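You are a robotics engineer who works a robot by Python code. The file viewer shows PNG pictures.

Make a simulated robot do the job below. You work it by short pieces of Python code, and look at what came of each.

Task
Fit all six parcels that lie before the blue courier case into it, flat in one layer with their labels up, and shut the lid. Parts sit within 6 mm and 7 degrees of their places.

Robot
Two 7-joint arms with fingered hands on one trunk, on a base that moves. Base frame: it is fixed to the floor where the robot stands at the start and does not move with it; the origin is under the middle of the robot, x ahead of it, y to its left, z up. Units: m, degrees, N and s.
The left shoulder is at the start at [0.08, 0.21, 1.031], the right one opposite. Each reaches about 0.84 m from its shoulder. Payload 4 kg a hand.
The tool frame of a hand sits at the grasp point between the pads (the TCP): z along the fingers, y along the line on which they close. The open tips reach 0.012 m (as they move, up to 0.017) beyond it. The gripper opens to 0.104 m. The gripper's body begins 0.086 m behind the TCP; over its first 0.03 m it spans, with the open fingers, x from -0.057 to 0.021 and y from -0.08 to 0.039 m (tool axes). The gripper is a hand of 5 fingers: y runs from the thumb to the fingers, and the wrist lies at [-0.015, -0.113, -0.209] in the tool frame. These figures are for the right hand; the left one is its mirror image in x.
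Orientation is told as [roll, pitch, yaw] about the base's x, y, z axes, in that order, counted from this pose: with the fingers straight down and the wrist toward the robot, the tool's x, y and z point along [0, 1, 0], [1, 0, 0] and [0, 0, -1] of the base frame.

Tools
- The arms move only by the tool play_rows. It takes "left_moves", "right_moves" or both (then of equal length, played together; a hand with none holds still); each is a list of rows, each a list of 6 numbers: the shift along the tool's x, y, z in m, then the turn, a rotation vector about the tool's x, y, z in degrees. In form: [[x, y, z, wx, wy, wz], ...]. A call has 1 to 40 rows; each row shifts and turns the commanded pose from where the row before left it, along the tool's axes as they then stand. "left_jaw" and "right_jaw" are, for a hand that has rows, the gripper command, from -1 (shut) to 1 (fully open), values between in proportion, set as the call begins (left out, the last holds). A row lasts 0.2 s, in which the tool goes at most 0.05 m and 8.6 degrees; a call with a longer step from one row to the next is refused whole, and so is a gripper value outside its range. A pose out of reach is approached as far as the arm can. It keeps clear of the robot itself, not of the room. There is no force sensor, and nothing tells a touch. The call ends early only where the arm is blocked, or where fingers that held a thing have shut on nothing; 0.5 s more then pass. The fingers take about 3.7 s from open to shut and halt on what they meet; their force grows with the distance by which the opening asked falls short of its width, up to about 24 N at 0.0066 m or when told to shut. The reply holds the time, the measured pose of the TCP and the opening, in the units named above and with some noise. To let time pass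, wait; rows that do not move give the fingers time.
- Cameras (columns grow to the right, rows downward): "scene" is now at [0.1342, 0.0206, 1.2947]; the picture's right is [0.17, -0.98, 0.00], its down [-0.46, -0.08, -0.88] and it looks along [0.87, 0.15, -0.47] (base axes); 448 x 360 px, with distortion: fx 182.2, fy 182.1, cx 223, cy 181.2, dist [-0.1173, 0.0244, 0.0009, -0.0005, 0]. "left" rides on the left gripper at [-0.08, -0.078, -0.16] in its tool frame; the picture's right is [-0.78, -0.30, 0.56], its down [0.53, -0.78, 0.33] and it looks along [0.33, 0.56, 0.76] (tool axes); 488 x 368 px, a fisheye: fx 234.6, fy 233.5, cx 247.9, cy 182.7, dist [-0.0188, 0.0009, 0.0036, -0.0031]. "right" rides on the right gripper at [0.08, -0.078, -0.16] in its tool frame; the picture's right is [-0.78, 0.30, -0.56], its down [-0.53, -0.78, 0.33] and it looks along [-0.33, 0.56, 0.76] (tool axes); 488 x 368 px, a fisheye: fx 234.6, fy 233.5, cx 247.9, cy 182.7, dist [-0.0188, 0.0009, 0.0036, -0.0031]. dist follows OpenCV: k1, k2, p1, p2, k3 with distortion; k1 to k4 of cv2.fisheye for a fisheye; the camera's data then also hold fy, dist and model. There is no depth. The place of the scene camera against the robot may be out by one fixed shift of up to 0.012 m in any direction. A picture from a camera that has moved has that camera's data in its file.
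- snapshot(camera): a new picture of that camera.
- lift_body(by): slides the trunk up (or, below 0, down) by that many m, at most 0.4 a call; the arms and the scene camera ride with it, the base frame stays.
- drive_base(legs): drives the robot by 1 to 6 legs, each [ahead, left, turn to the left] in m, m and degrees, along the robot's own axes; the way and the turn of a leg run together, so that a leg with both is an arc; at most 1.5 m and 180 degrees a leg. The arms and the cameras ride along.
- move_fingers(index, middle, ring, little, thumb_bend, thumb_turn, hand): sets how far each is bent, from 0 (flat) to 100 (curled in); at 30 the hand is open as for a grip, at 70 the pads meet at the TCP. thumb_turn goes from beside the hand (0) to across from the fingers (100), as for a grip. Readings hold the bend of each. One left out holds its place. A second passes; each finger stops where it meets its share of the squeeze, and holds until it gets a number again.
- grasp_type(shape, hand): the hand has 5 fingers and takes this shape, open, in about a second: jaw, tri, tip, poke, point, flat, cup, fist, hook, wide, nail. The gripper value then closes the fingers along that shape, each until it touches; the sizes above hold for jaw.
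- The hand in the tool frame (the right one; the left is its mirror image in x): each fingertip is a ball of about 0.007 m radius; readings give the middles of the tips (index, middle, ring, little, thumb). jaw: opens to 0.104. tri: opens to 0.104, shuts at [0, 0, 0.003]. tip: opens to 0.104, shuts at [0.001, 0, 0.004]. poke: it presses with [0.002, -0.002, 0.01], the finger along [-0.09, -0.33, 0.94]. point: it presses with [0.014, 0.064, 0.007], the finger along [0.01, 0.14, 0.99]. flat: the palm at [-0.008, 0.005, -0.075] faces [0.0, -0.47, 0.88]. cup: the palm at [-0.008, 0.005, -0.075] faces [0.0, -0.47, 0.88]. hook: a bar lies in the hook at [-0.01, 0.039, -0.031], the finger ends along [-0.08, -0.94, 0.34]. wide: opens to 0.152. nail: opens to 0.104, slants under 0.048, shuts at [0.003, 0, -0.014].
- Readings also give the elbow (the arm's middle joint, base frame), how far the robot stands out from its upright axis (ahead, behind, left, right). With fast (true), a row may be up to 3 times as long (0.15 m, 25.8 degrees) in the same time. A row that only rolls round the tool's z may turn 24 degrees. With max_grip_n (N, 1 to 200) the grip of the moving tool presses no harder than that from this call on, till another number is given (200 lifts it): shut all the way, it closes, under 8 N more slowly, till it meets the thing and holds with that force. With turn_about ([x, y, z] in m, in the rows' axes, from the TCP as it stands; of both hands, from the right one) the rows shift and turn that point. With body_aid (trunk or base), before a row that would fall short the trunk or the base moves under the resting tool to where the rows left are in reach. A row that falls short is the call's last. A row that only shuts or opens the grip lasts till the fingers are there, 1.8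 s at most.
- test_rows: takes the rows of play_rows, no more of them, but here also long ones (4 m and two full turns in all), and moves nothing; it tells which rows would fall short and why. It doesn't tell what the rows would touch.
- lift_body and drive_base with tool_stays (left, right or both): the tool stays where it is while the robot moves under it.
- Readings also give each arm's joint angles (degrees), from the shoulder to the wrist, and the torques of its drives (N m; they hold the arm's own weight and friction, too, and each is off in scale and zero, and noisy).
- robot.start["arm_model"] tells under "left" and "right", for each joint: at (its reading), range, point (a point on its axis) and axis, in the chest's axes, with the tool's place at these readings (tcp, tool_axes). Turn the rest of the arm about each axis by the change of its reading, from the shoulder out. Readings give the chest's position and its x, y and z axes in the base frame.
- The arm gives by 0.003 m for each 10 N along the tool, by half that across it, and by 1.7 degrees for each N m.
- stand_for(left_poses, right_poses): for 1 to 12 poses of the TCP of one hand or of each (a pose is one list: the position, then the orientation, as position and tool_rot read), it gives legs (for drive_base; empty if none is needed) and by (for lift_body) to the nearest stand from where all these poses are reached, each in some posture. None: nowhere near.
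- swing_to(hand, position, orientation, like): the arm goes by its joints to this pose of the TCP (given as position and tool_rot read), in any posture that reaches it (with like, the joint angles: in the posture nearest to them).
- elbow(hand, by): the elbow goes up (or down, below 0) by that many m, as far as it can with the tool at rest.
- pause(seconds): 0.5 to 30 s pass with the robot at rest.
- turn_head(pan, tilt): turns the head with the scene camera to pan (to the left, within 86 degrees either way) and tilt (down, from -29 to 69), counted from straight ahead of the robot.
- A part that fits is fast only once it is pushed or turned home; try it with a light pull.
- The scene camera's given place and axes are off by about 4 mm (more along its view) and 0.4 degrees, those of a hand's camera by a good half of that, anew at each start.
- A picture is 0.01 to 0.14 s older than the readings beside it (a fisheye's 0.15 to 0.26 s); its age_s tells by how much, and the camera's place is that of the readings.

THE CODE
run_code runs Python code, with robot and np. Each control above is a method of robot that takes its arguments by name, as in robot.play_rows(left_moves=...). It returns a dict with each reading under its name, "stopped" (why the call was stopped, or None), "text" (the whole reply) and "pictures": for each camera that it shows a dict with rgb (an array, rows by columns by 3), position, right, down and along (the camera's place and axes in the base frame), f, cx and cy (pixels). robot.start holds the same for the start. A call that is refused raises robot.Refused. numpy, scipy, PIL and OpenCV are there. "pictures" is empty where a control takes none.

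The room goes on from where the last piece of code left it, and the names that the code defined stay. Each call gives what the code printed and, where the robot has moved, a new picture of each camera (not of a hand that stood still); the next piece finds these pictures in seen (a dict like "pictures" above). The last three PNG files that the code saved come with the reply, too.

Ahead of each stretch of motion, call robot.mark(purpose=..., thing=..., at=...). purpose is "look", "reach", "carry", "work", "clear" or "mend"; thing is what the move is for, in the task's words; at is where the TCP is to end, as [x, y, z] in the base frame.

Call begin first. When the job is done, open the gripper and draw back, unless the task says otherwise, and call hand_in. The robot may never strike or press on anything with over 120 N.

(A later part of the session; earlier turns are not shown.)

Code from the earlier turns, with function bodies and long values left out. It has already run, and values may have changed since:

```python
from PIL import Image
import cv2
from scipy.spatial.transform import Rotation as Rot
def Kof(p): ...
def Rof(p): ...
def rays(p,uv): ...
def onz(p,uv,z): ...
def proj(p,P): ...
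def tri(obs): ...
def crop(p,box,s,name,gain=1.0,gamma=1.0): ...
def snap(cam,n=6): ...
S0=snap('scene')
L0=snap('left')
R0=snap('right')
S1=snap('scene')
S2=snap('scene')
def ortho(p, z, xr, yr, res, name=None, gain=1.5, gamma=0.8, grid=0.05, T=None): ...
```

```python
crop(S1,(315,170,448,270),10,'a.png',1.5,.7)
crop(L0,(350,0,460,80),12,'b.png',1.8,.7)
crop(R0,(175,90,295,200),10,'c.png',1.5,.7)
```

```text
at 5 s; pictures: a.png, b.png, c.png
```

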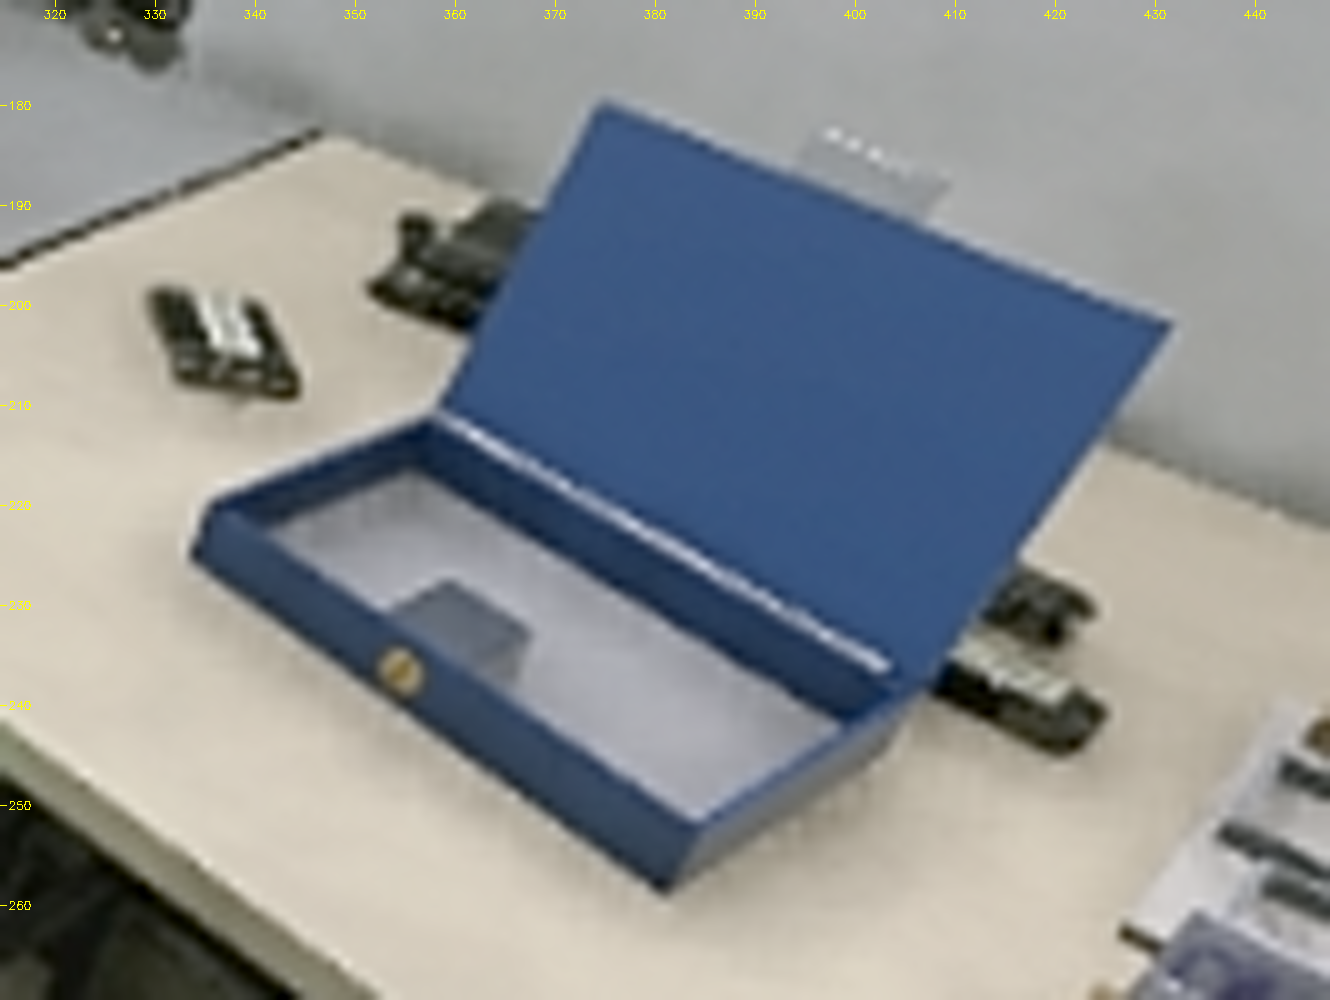

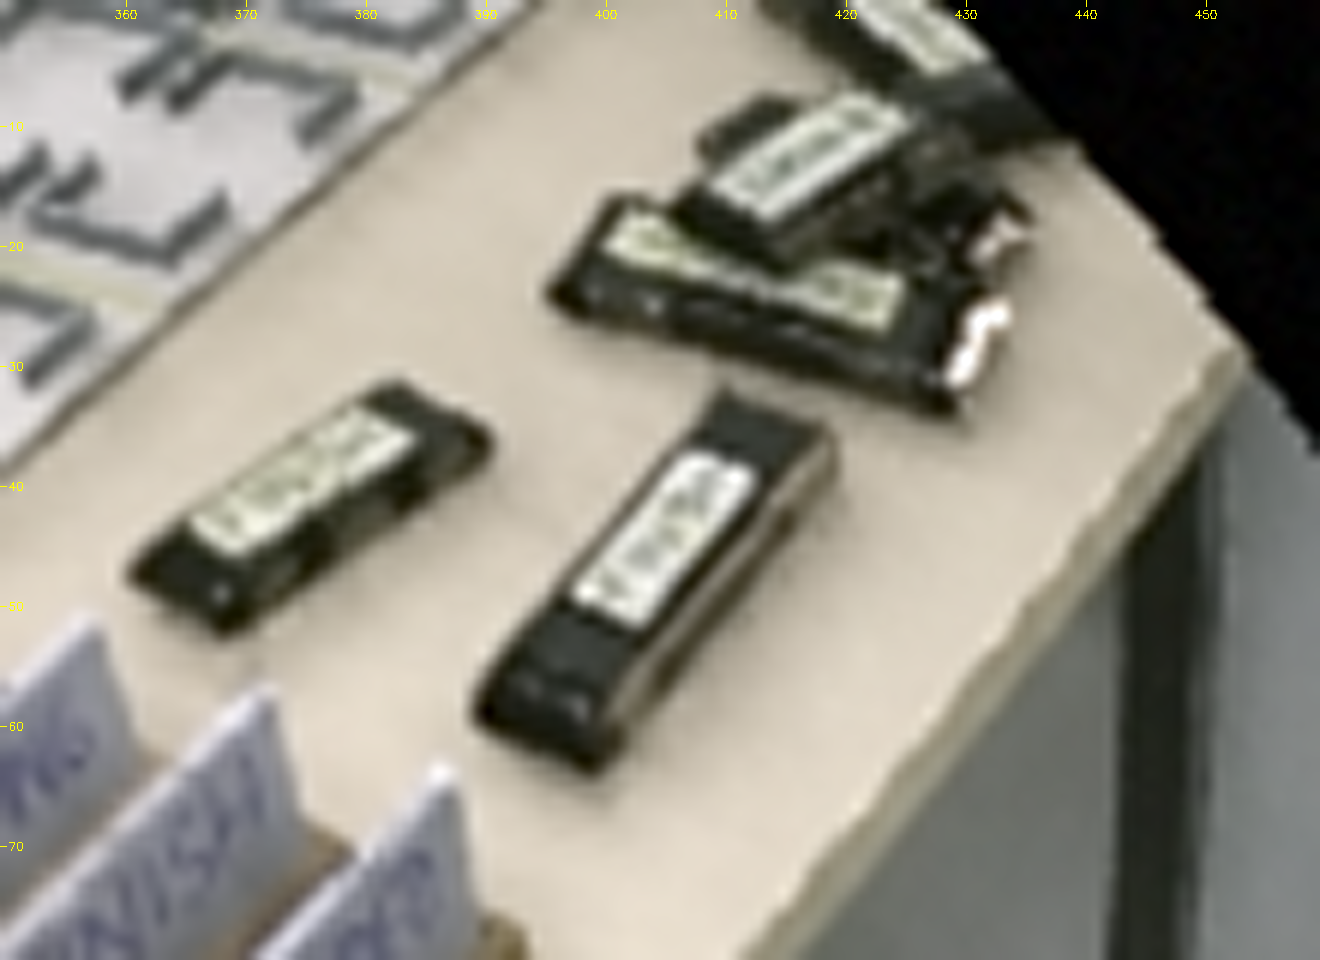

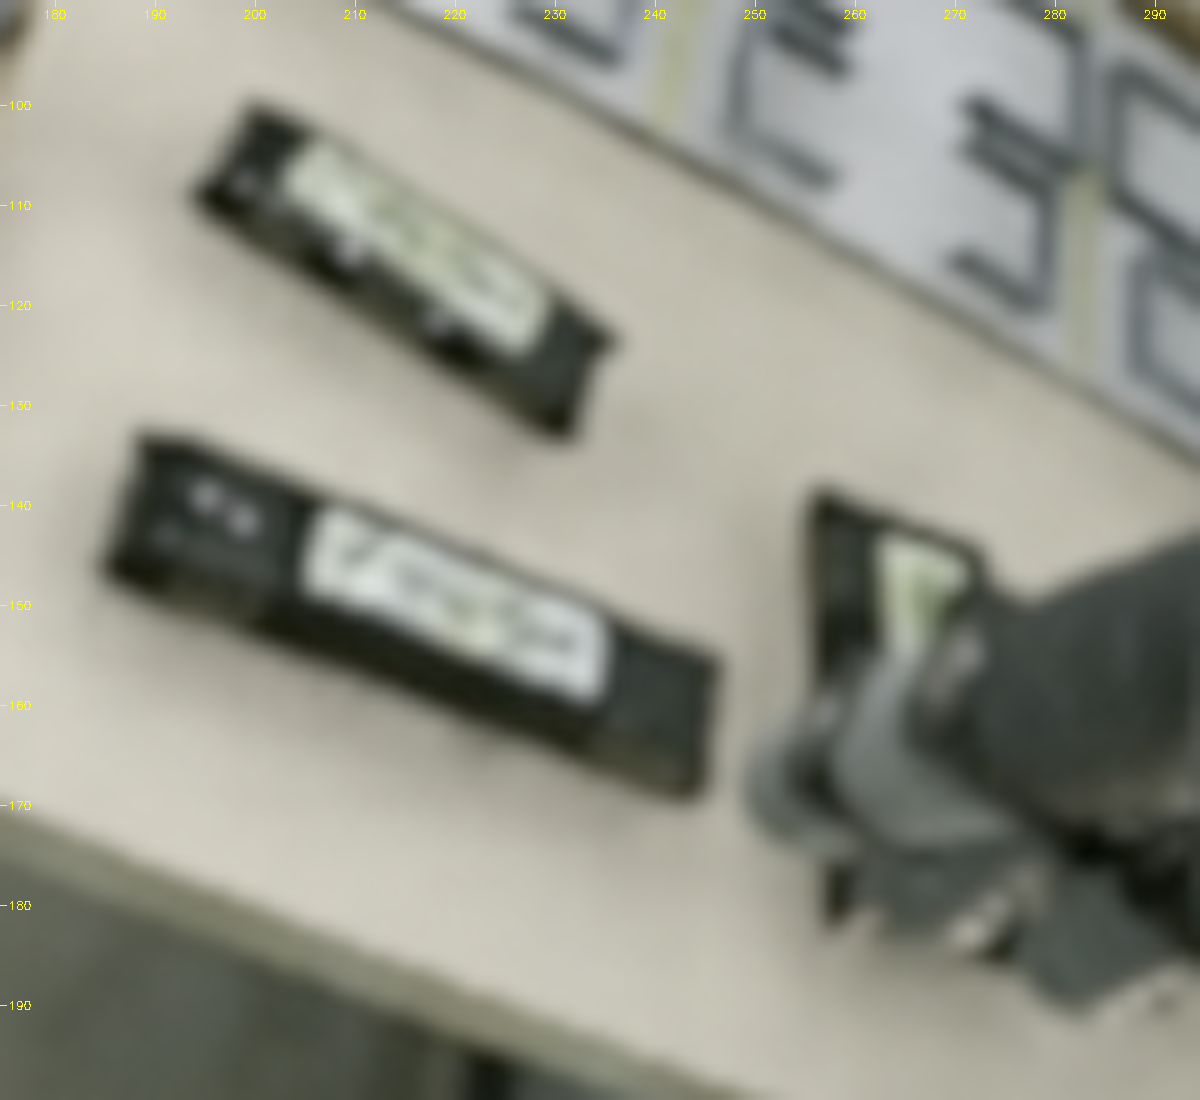

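```python
np.set_printoptions(precision=4,suppress=True,linewidth=160)
print('room corner',onz(S2,[(415,298),(447,322)],0))
print('fan,bin,desk leg,cab',onz(S1,[(3,288),(10,256),(35,225),(75,192),(120,182)],0))
print('base outline',onz(L0,[(1288/3,865/3),(1325/3,735/3),(1440/3,655/3),(1335/3,990/3)],0.25))
print('base outline',onz(R0,[(245/3,888/3),(120/3,918/3),(385/3,955/3),(445/3,1095/3)],0.25))
print('table feet',onz(S0,[(350/3,965/3),(395/3,966/3),(878/3,940/3)],0))
print(robot.stand_for(left_poses=[[0.82,0.68,0.82,0,0,-40],[1.0,0.67,0.84,0,0,10],[0.76,0.5,0.83,0,0,7]],right_poses=[[0.94,0.39,0.82,0,0,10],[1.01,0.43,0.82,0,0,10],[0.76,0.4,0.83,0,0,7]]))
```

```text
room corner [[-1.365  -0.9106  0.    ]
 [-1.4276 -0.7691  0.    ]]
fan,bin,desk leg,cab [[-1.4343  1.3055  0.    ]
 [-1.653   1.6763  0.    ]
 [-1.7309  2.1743  0.    ]
 [-1.6112  3.0055  0.    ]
 [-0.946   3.2084  0.    ]]
base outline [[ 0.1258  0.2486  0.25  ]
 [ 0.2538  0.1218  0.25  ]
 [ 0.2367 -0.097   0.25  ]
 [-0.085   0.2499  0.25  ]]
base outline [[ 0.2553  0.1077  0.25  ]
 [ 0.1194  0.2437  0.25  ]
 [ 0.2635 -0.0902  0.25  ]
 [ 0.0985 -0.2328  0.25  ]]
table feet [[ 0.5158  0.7815  0.    ]
 [ 0.5377  0.6845  0.    ]
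 [ 0.7815 -0.3357  0.    ]]
{'stopped': None, 'text': 'legs: [[0.45, 0.225, 0.0], [0.0, 0.0, 15.0]]\nby: 0.0', 'legs': [[0.45, 0.225, 0.0], [0.0, 0.0, 15.0]], 'by': 0.0, 'pictures': {}}
at 5 s; pictures: scene
```

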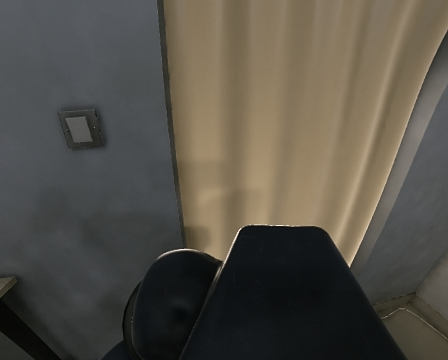

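```python
robot.mark(purpose="reach",thing="the parcels and the blue courier case",at=[0.757,0.433,1.24])
robot.turn_head(pan=0,tilt=45)
r=robot.lift_body(by=0.2)
r=robot.drive_base(legs=[[0.305,0.297,13]])
print(r['text'])
S3=snap('scene');L3=snap('left');R3=snap('right')
crop(S3,(0,0,448,360),3,'a.png',1.4,.8)
crop(L3,(0,0,488,368),3,'b.png',1.5,.8)
crop(R3,(0,0,488,368),3,'c.png',1.4,.8)
```

```text
clock: 12.9
left_position: [0.5427, 0.8499, 1.315]
left_tool_rot: [-0.2, 0.1, 13.0]
left_grip_width: 0.1034
left_shape: jaw
left_bend: [30.0, 30.0, 30.0, 30.0, 30.0, 97.0]
left_fingertips: [[-0.0063, 0.0581, 0.0023], [0.0107, 0.0587, 0.0044], [0.0278, 0.0603, 0.0001], [0.0425, 0.0567, -0.0187], [-0.0002, -0.0589, 0.0016]]
left_joint angles: [78.1, 99.1, -28.3, 81.4, 86.2, -115.4, 5.6]
left_joint torques: [-0.32, 13.15, 4.03, -0.7, 0.04, 0.75, -0.1]
left_elbow: [0.2836, 0.8492, 1.264]
right_position: [0.7535, 0.4278, 1.2415]
right_tool_rot: [-0.1, 0.1, 13.2]
right_grip_width: 0.1039
right_shape: jaw
right_bend: [30.0, 30.0, 30.0, 30.0, 30.0, 97.0]
right_fingertips: [[0.0062, 0.0586, 0.0029], [-0.0106, 0.0586, 0.0039], [-0.0279, 0.06, 0.0001], [-0.0433, 0.057, -0.0188], [0.0004, -0.0584, 0.0022]]
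right_joint angles: [-52.5, 84.6, 26.8, 86.0, -58.5, -115.5, -9.7]
right_joint torques: [0.06, 18.98, -4.25, 1.96, 0.22, 0.92, -0.17]
right_elbow: [0.5112, 0.4174, 1.1834]
trunk travel left (down, up): [-0.606, 0.234]
robot x, y, heading: [0.2721, 0.3304, 13.1]
stands out: [0.57, 0.27, 0.561, 0.298]
chest position: [0.2732, 0.3314, 1.2314]
chest axes: [[0.9739, 0.2271, -0.0024], [-0.2271, 0.9739, -0.0022], [0.0018, 0.0027, 1.0]]
head pan, tilt: [-0.1, 45.0]
at 13 s; pictures: scene, right, left, a.png, b.png, c.png
```

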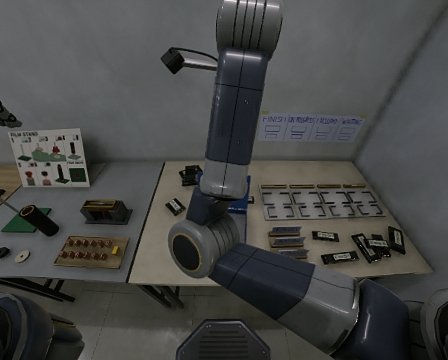

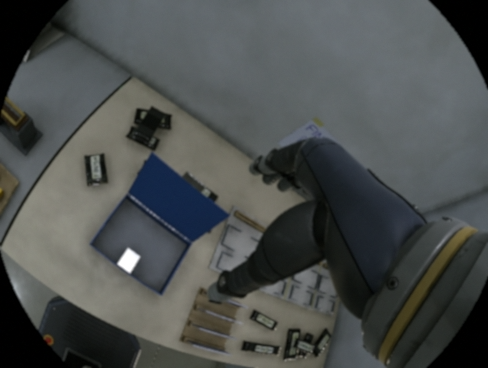

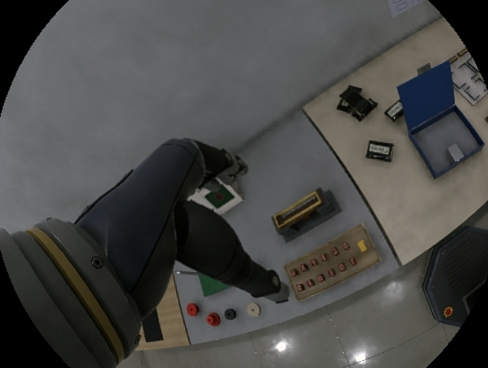

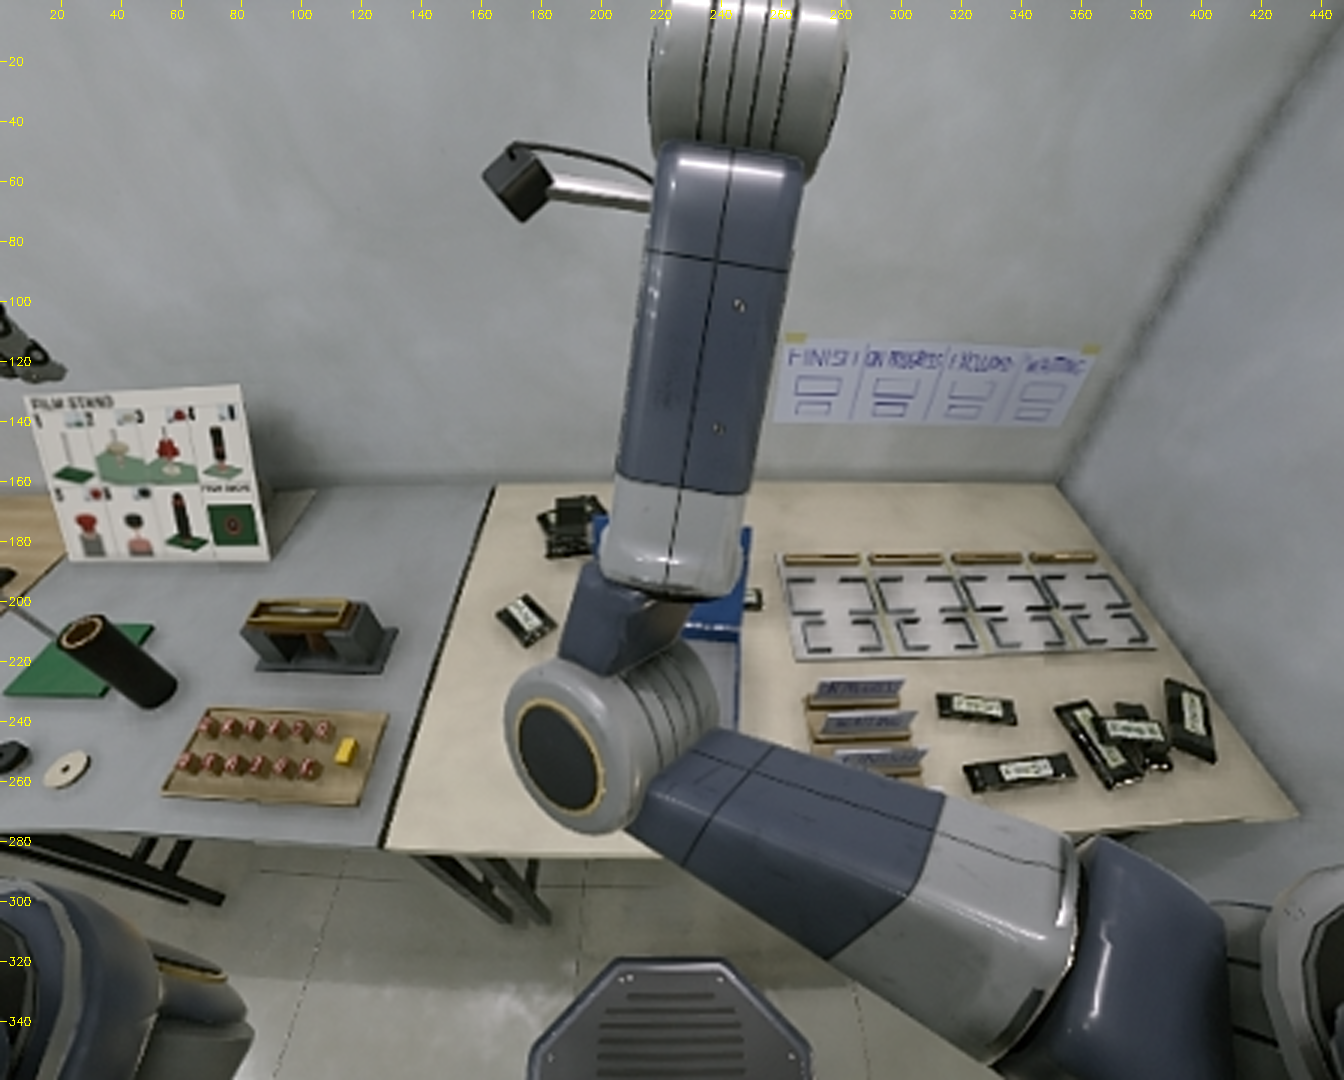

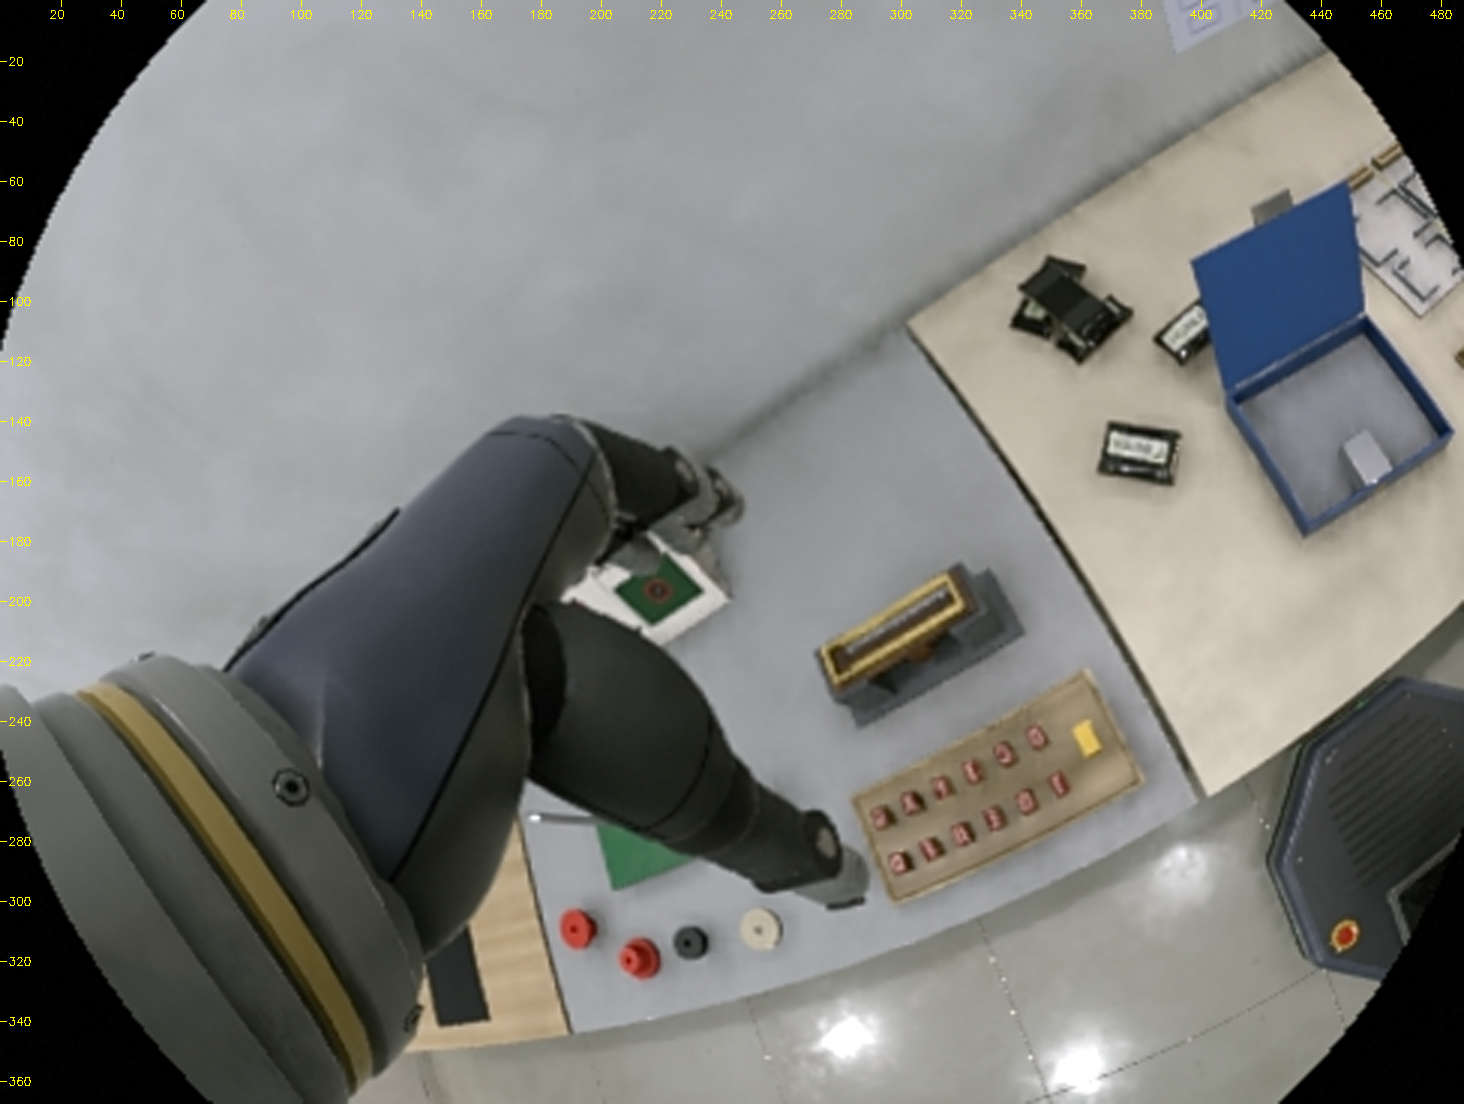

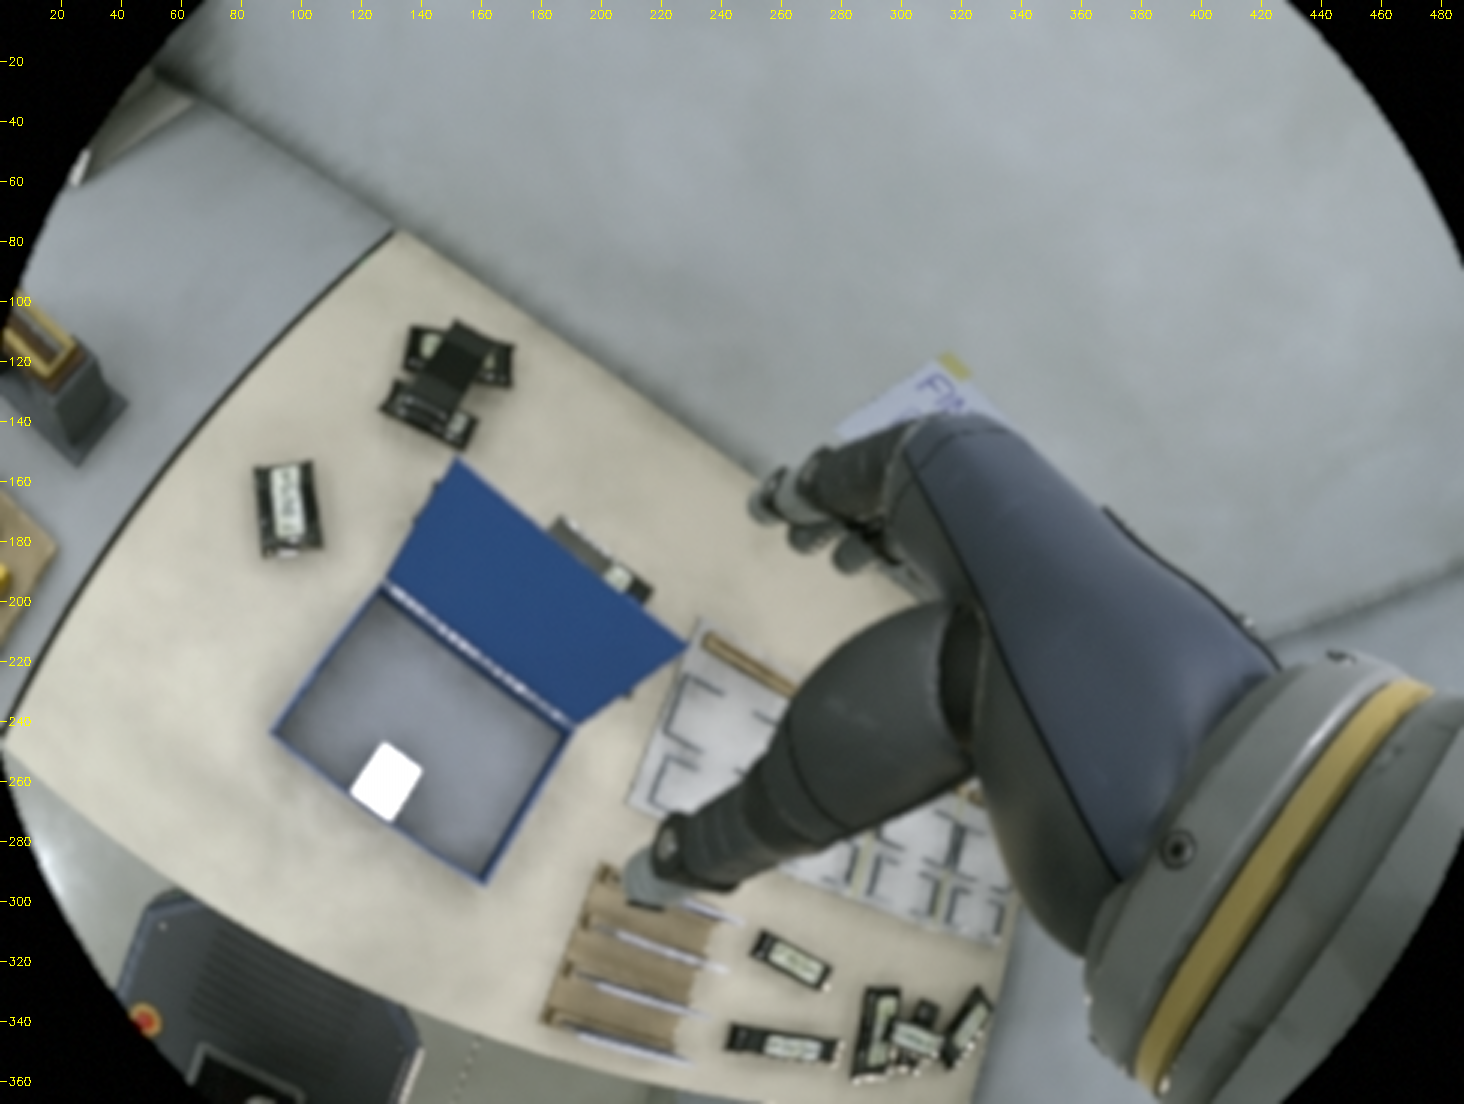

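```python
a=[ortho(p,.82,(.62,.95),(-.37,.13),.0007,None,1.5,.65) for p in (S3,R3,L0,R0)]
Image.fromarray(np.vstack([np.hstack(a[:2]),np.hstack(a[2:])])).save('a.png')
a=[ortho(p,.82,(.64,1.16),(.3,.8),.0007,None,1.5,.65) for p in (L3,R3)]
Image.fromarray(np.hstack(a)).save('b.png')
ortho(S3,.81,(.8,1.2),(-.35,.35),.0005,'c.png')
```

```text
at 13 s; pictures: a.png, b.png, c.png
```

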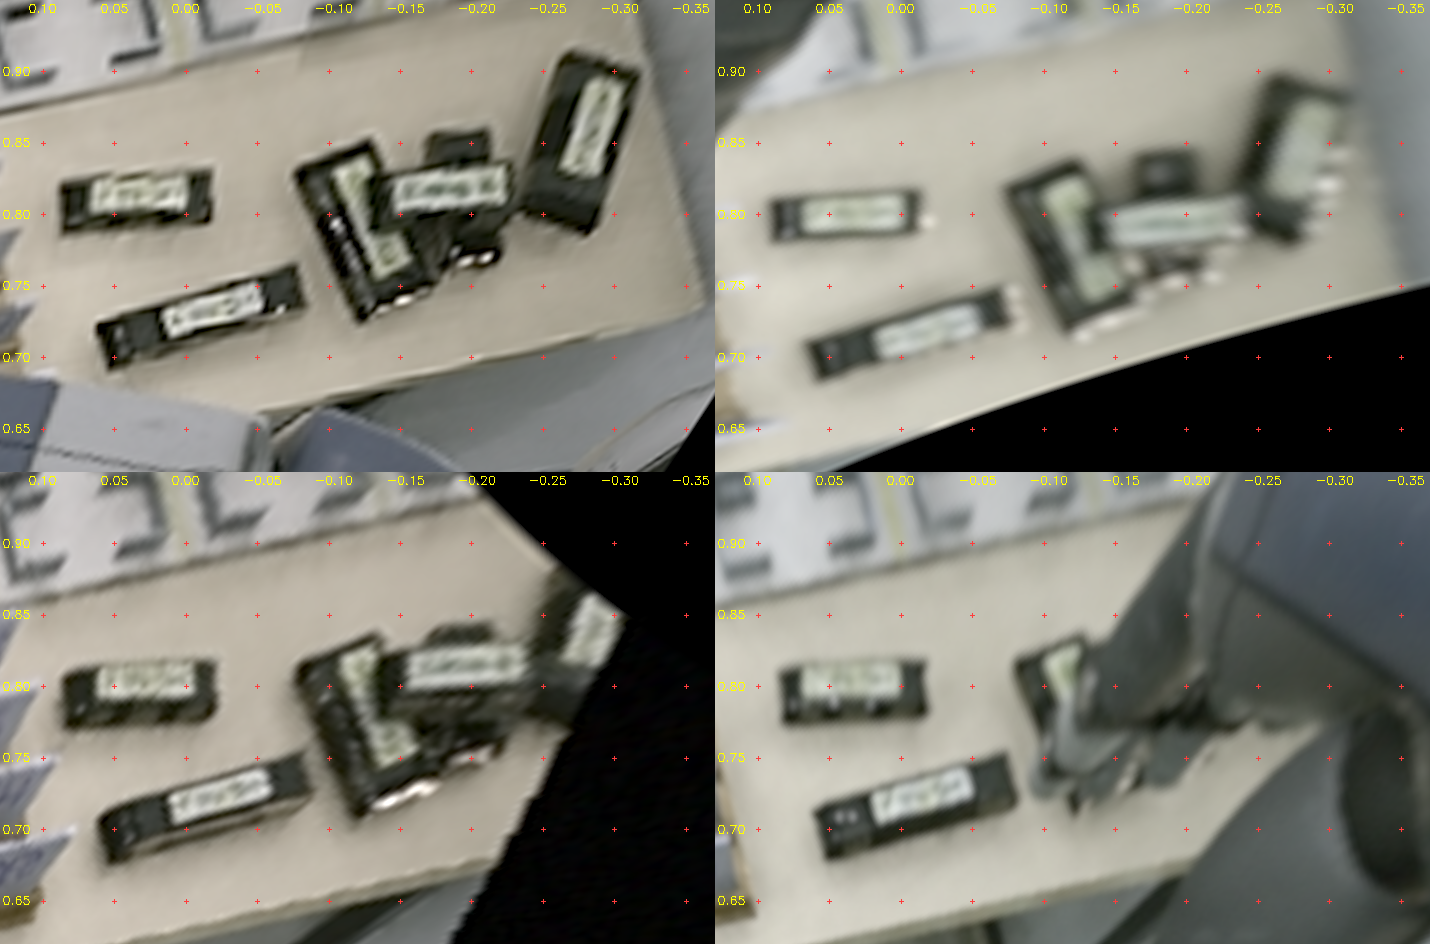

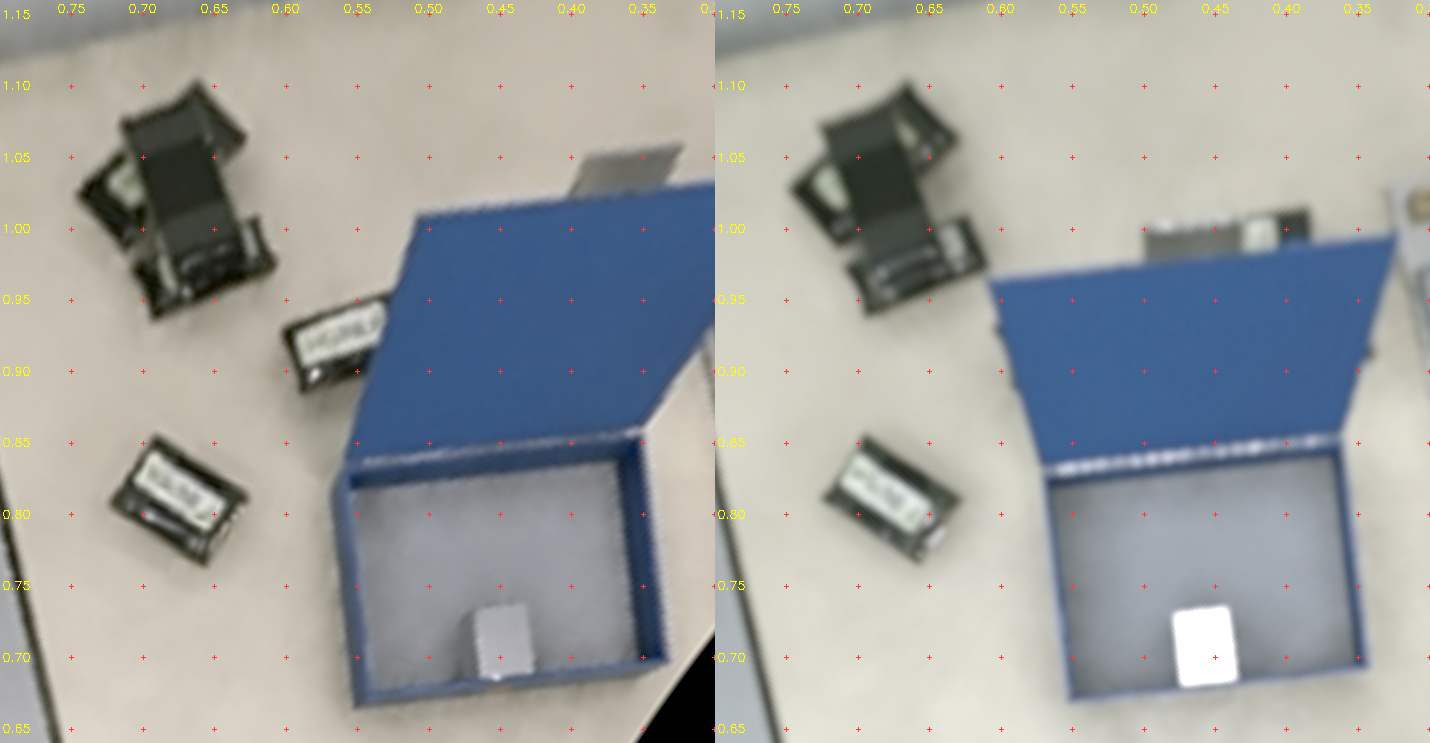

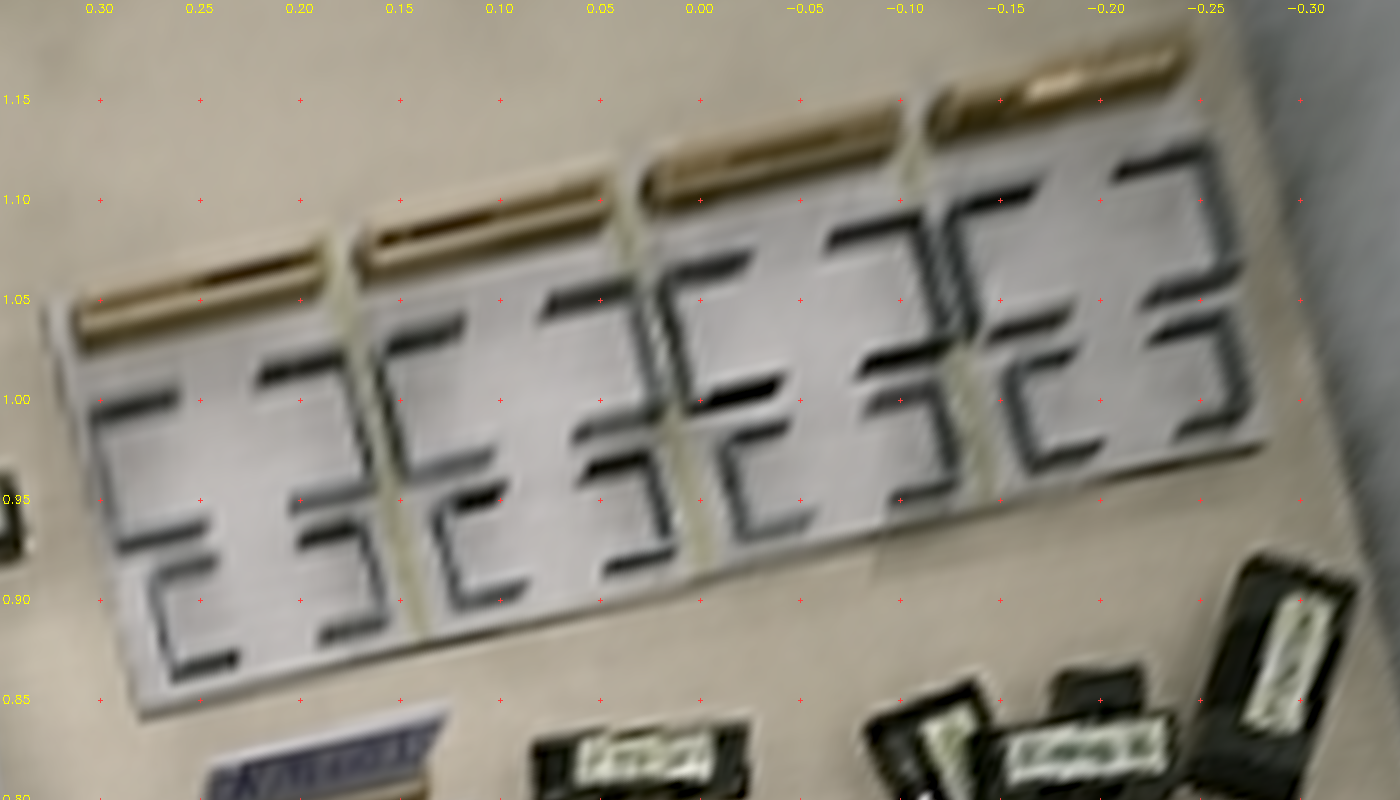

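```python
from scipy.optimize import least_squares
RT0=np.array([[0,1,0],[1,0,0],[0,0,-1.]]).T
def RR(rpy): return Rot.from_euler('xyz',rpy,degrees=True).as_matrix()@RT0
def RPY(R): return Rot.from_matrix(R@RT0.T).as_euler('xyz',degrees=True)
AM=robot.start['arm_model']
def fk(h,q):
    m=AM[h];R=np.eye(3);t=np.zeros(3);pts=[]
    for i in range(7):
        a=np.array(m['axis'][i]);a=a/np.linalg.norm(a);p=np.array(m['point'][i])
        pts.append(R@p+t)
        Ri=cv2.Rodrigues(a*np.radians(q[i]-m['at'][i]))[0]
        t=t+R@(p-Ri@p);R=R@Ri
    return R@np.array(m['tcp'])+t,R@np.array(m['tool_axes']).T,np.array(pts)
def chestT(x,y,hd,z): return np.array([x,y,z]),Rot.from_euler('z',hd,degrees=True).as_matrix()
def ik(h,P,R,ch,q0=None,tries=6,margin=3):
    c,C=ch;Pc=C.T@(np.array(P)-c);Rc=C.T@R
    rg=np.array(AM[h]['range']);lo=rg[:,0]+margin;hi=rg[:,1]-margin
    best=None;rs=np.random.RandomState(0)
    for k in range(tries):
        s=np.clip(np.array(q0 if q0 is not None else AM[h]['at'],float),lo+.1,hi-.1) if k==0 else rs.uniform(lo,hi)
        def f(q):
            p,r,_=fk(h,q);return np.r_[(p-Pc)*100,cv2.Rodrigues(r@Rc.T)[0].ravel()*20,(q-s)*1e-4]
        o=least_squares(f,s,bounds=(lo,hi),max_nfev=60)
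        e=np.linalg.norm(o.fun[:6])
        if best is None or e<best[0]: best=(e,o.x)
        if e<.02:break
    return best[0],best[1],fk(h,best[1])[2]@C.T+c
r=robot.snapshot(camera='left');print(r.keys());print(r['text'])
for i in range(4):
    r=robot.snapshot(camera='left');print(r['pictures']['left']['position'],r['pictures']['left']['along'],r.get('left_position'),r.get('left_tool_rot'))
print(onz(R3,[(200/3,1045/3),(300/3,1090/3)],.27))
print(tri([(L3,(1193/3,262/3)),(R3,(458/3,457/3)),(L0,(188,96.5))]),tri([(L3,(1349/3,183/3)),(R3,(689/3,647/3)),(L0,(242,46))]))
print(tri([(L3,(1306/3,535/3)),(L0,(252.5,171)),(S0,(127,212))]))
```

```text
dict_keys(['stopped', 'text', 'taken', 'pictures'])
taken
[0.4852 0.7564 1.4739] [ 0.4632  0.4477 -0.7649] None None
[0.4852 0.7564 1.4739] [ 0.4632  0.4477 -0.7649] None None
[0.4852 0.7564 1.4739] [ 0.4632  0.4477 -0.7649] None None
[0.4852 0.7564 1.4739] [ 0.4632  0.4477 -0.7649] None None
[[0.1895 0.4046 0.27  ]
 [0.2347 0.2435 0.27  ]]
(array([0.8761, 0.5698, 0.9859]), [array([-0.8, -0.8]), array([0.2, 1.8]), array([-0.4,  0.5])]) (array([0.8962, 0.3665, 0.987 ]), [array([-0.7, -1. ]), array([-0. ,  1.4]), array([-0.1,  0.6])])
(array([0.6676, 0.5443, 0.8111]), [array([ 0.1, -0.4]), array([-0.3, -0.6]), array([-0.4,  0.6])])
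at 13 s; pictures: none, as the robot has not moved
```

```python
ST={}
def upd(r):
    for k,v in r.items():
        if k not in('pictures','text'): ST[k]=v
    return r
def pose(h): return np.array(ST[h+'_position'],float),RR(ST[h+'_tool_rot'])
def chest(): return np.array(ST['chest position']),np.array(ST['chest axes']).T
def mkrows(P0,Ra,wps,v=0.04,w=7.5,ease=True,n=None):
    # wps: list of (P,R); piecewise straight, corners rounded lightly, eased ends
    Ps=[np.array(P0,float)]+[np.array(p,float) for p,_ in wps];Rs=[Ra]+[r for _,r in wps]
    seg=[max(np.linalg.norm(Ps[i+1]-Ps[i])/v,np.degrees(Rot.from_matrix(Rs[i].T@Rs[i+1]).magnitude())/w,1e-6) for i in range(len(wps))]
    cum=np.r_[0,np.cumsum(seg)];T=cum[-1]
    N=n or max(1,int(np.ceil(T+(1 if ease and T>1.5 else 0)-1e-6)))
    wt=np.ones(N)
    if ease and N>2 and N-1>=T-1e-6: wt[0]=wt[-1]=.5
    ss=np.cumsum(wt)/wt.sum()*T
    rows=[];pp,pr=Ps[0],Rs[0]
    for s in ss:
        i=min(np.searchsorted(cum,s-1e-9)-1,len(seg)-1);i=max(i,0);f=min(1,(s-cum[i])/seg[i])
        p=Ps[i]+(Ps[i+1]-Ps[i])*f;r=Rs[i]@Rot.from_rotvec(Rot.from_matrix(Rs[i].T@Rs[i+1]).as_rotvec()*f).as_matrix()
        rows.append([float(x) for x in np.r_[pr.T@(p-pp),np.degrees(Rot.from_matrix(pr.T@r).as_rotvec())]]);pp,pr=p,r
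    return rows
def W(P,rpy): return (np.array(P,float),RR(rpy))
def show(h):
    print(h,'stopped:',ST['stopped'],ST[h+'_position'],ST[h+'_tool_rot'],'w',ST[h+'_grip_width'],'q',ST[h+'_joint angles'],'bend',ST[h+'_bend'],'tq',ST[h+'_joint torques'])
def go(h,wps,jaw=None,v=0.04,w=7.5,test=False,n=None,**kw):
    rows=mkrows(*pose(h),wps,v,w,n=n)
    if test: return robot.test_rows(**{h+'_moves':rows})['text']
    a={h+'_moves':rows}
    if jaw is not None:a[h+'_jaw']=jaw
    r=upd(robot.play_rows(**a,**kw));show(h);return r
robot.mark(purpose="reach",thing="the parcels behind the blue courier case",at=[0.89,0.44,1.24])
r=upd(robot.drive_base(legs=[[0.14,-0.02,0]]));print(r['stopped'],r['robot x, y, heading'])
L4=snap('left');R4=snap('right');S4=snap('scene')
a=[ortho(p,.828,(.64,1.16),(.3,.8),.0007,None,1.5,.65) for p in (L4,R4)]
Image.fromarray(np.hstack(a)).save('b.png')
print(go('left',[W([0.93,0.70,1.02],[0,0,0])],test=True))
```

```text
None [0.4119, 0.3423, 13.1]
every row is in reach
left fingertips at the last pose, as now bent (base frame): [[0.988, 0.693, 1.018], [0.989, 0.71, 1.017], [0.99, 0.727, 1.021], [0.987, 0.742, 1.04], [0.871, 0.699, 1.019]]
at 15 s; pictures: scene, right, left, b.png
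```

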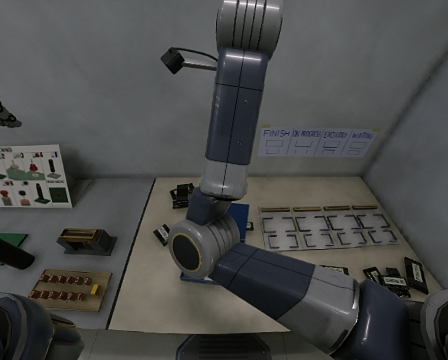

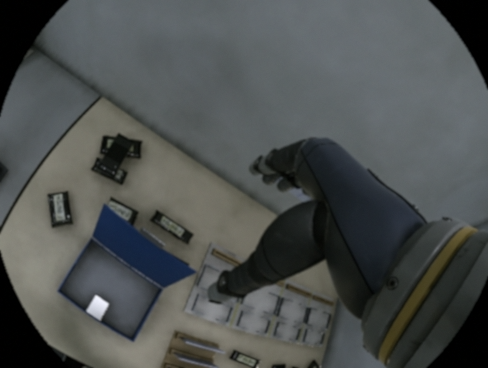

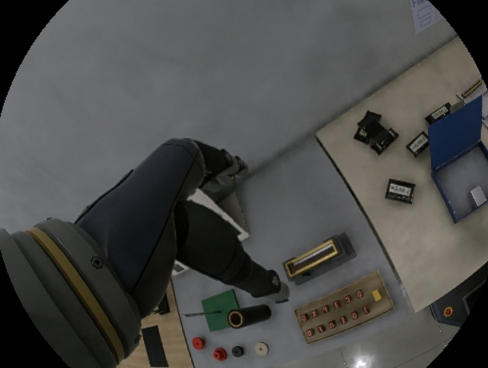

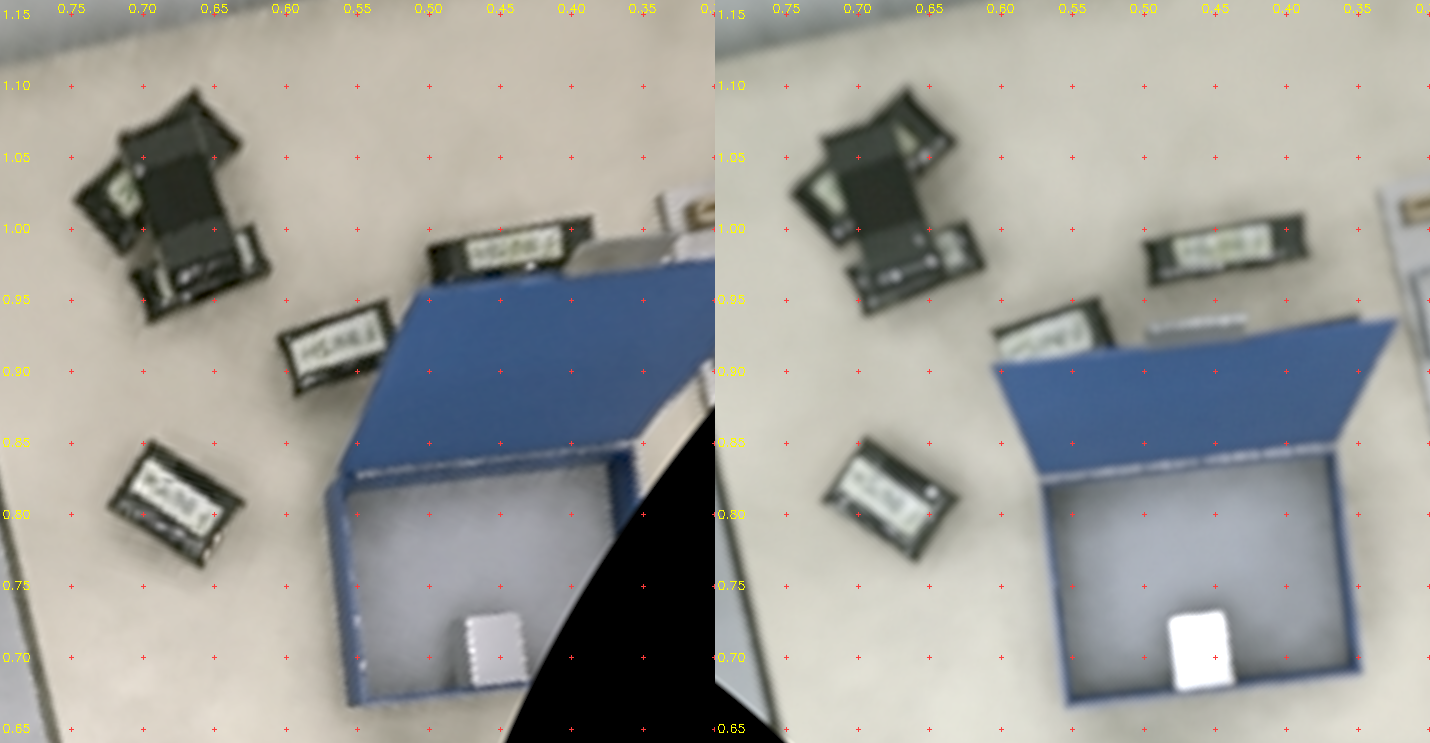

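```python
def go2(wl,wr,v=0.04,w=7.5,test=False,**kw):
    n=max(len(mkrows(*pose('left'),wl,v,w)),len(mkrows(*pose('right'),wr,v,w)))
    a=dict(left_moves=mkrows(*pose('left'),wl,v,w,n=n),right_moves=mkrows(*pose('right'),wr,v,w,n=n))
    if test: return robot.test_rows(**a)['text']
    r=upd(robot.play_rows(**a,**kw));show('left');show('right');return r
wl=[W([0.86,0.66,1.07],[0,0,-15])];wr=[W([0.86,0.12,1.12],[0,0,13])]
t=go2(wl,wr,test=True);print(t)
if t.startswith('every'):
    robot.mark(purpose="reach",thing="parcels beside and behind the case",at=[0.86,0.66,1.07])
    go2(wl,wr)
    L5=snap('left');R5=snap('right');S5=snap('scene')
    crop(S5,(0,0,448,360),3,'a.png',1.4,.8)
    crop(L5,(0,0,488,368),3,'b.png',1.5,.8)
    crop(R5,(0,0,488,368),3,'c.png',1.4,.8)
```

```text
every row is in reach
left fingertips at the last pose, as now bent (base frame): [[0.914, 0.638, 1.067], [0.919, 0.654, 1.066], [0.925, 0.67, 1.07], [0.926, 0.686, 1.089], [0.803, 0.674, 1.069]]
right fingertips at the last pose, as now bent (base frame): [[0.914, 0.137, 1.118], [0.919, 0.121, 1.117], [0.923, 0.104, 1.121], [0.925, 0.089, 1.14], [0.802, 0.105, 1.119]]
left stopped: None [0.8601, 0.6585, 1.0722] [0.1, 0.3, -14.7] w 0.1034 q [57.7, 78.7, -69.0, 102.2, 74.6, -76.7, 12.4] bend [30.0, 30.0, 30.0, 30.0, 30.0, 97.0] tq [-0.6, 12.04, 6.32, 0.28, -0.13, 0.77, -0.06]
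right stopped: None [0.8597, 0.117, 1.1199] [-0.1, 0.1, 13.1] w 0.1039 q [-32.4, 105.7, 71.3, 123.3, -76.2, -97.8, -90.1] bend [30.0, 30.0, 30.0, 30.0, 30.0, 97.0] tq [0.25, 12.92, -4.84, -0.97, 1.06, 0.0, -0.14]
at 18 s; pictures: scene, right, left, a.png, b.png, c.png
```

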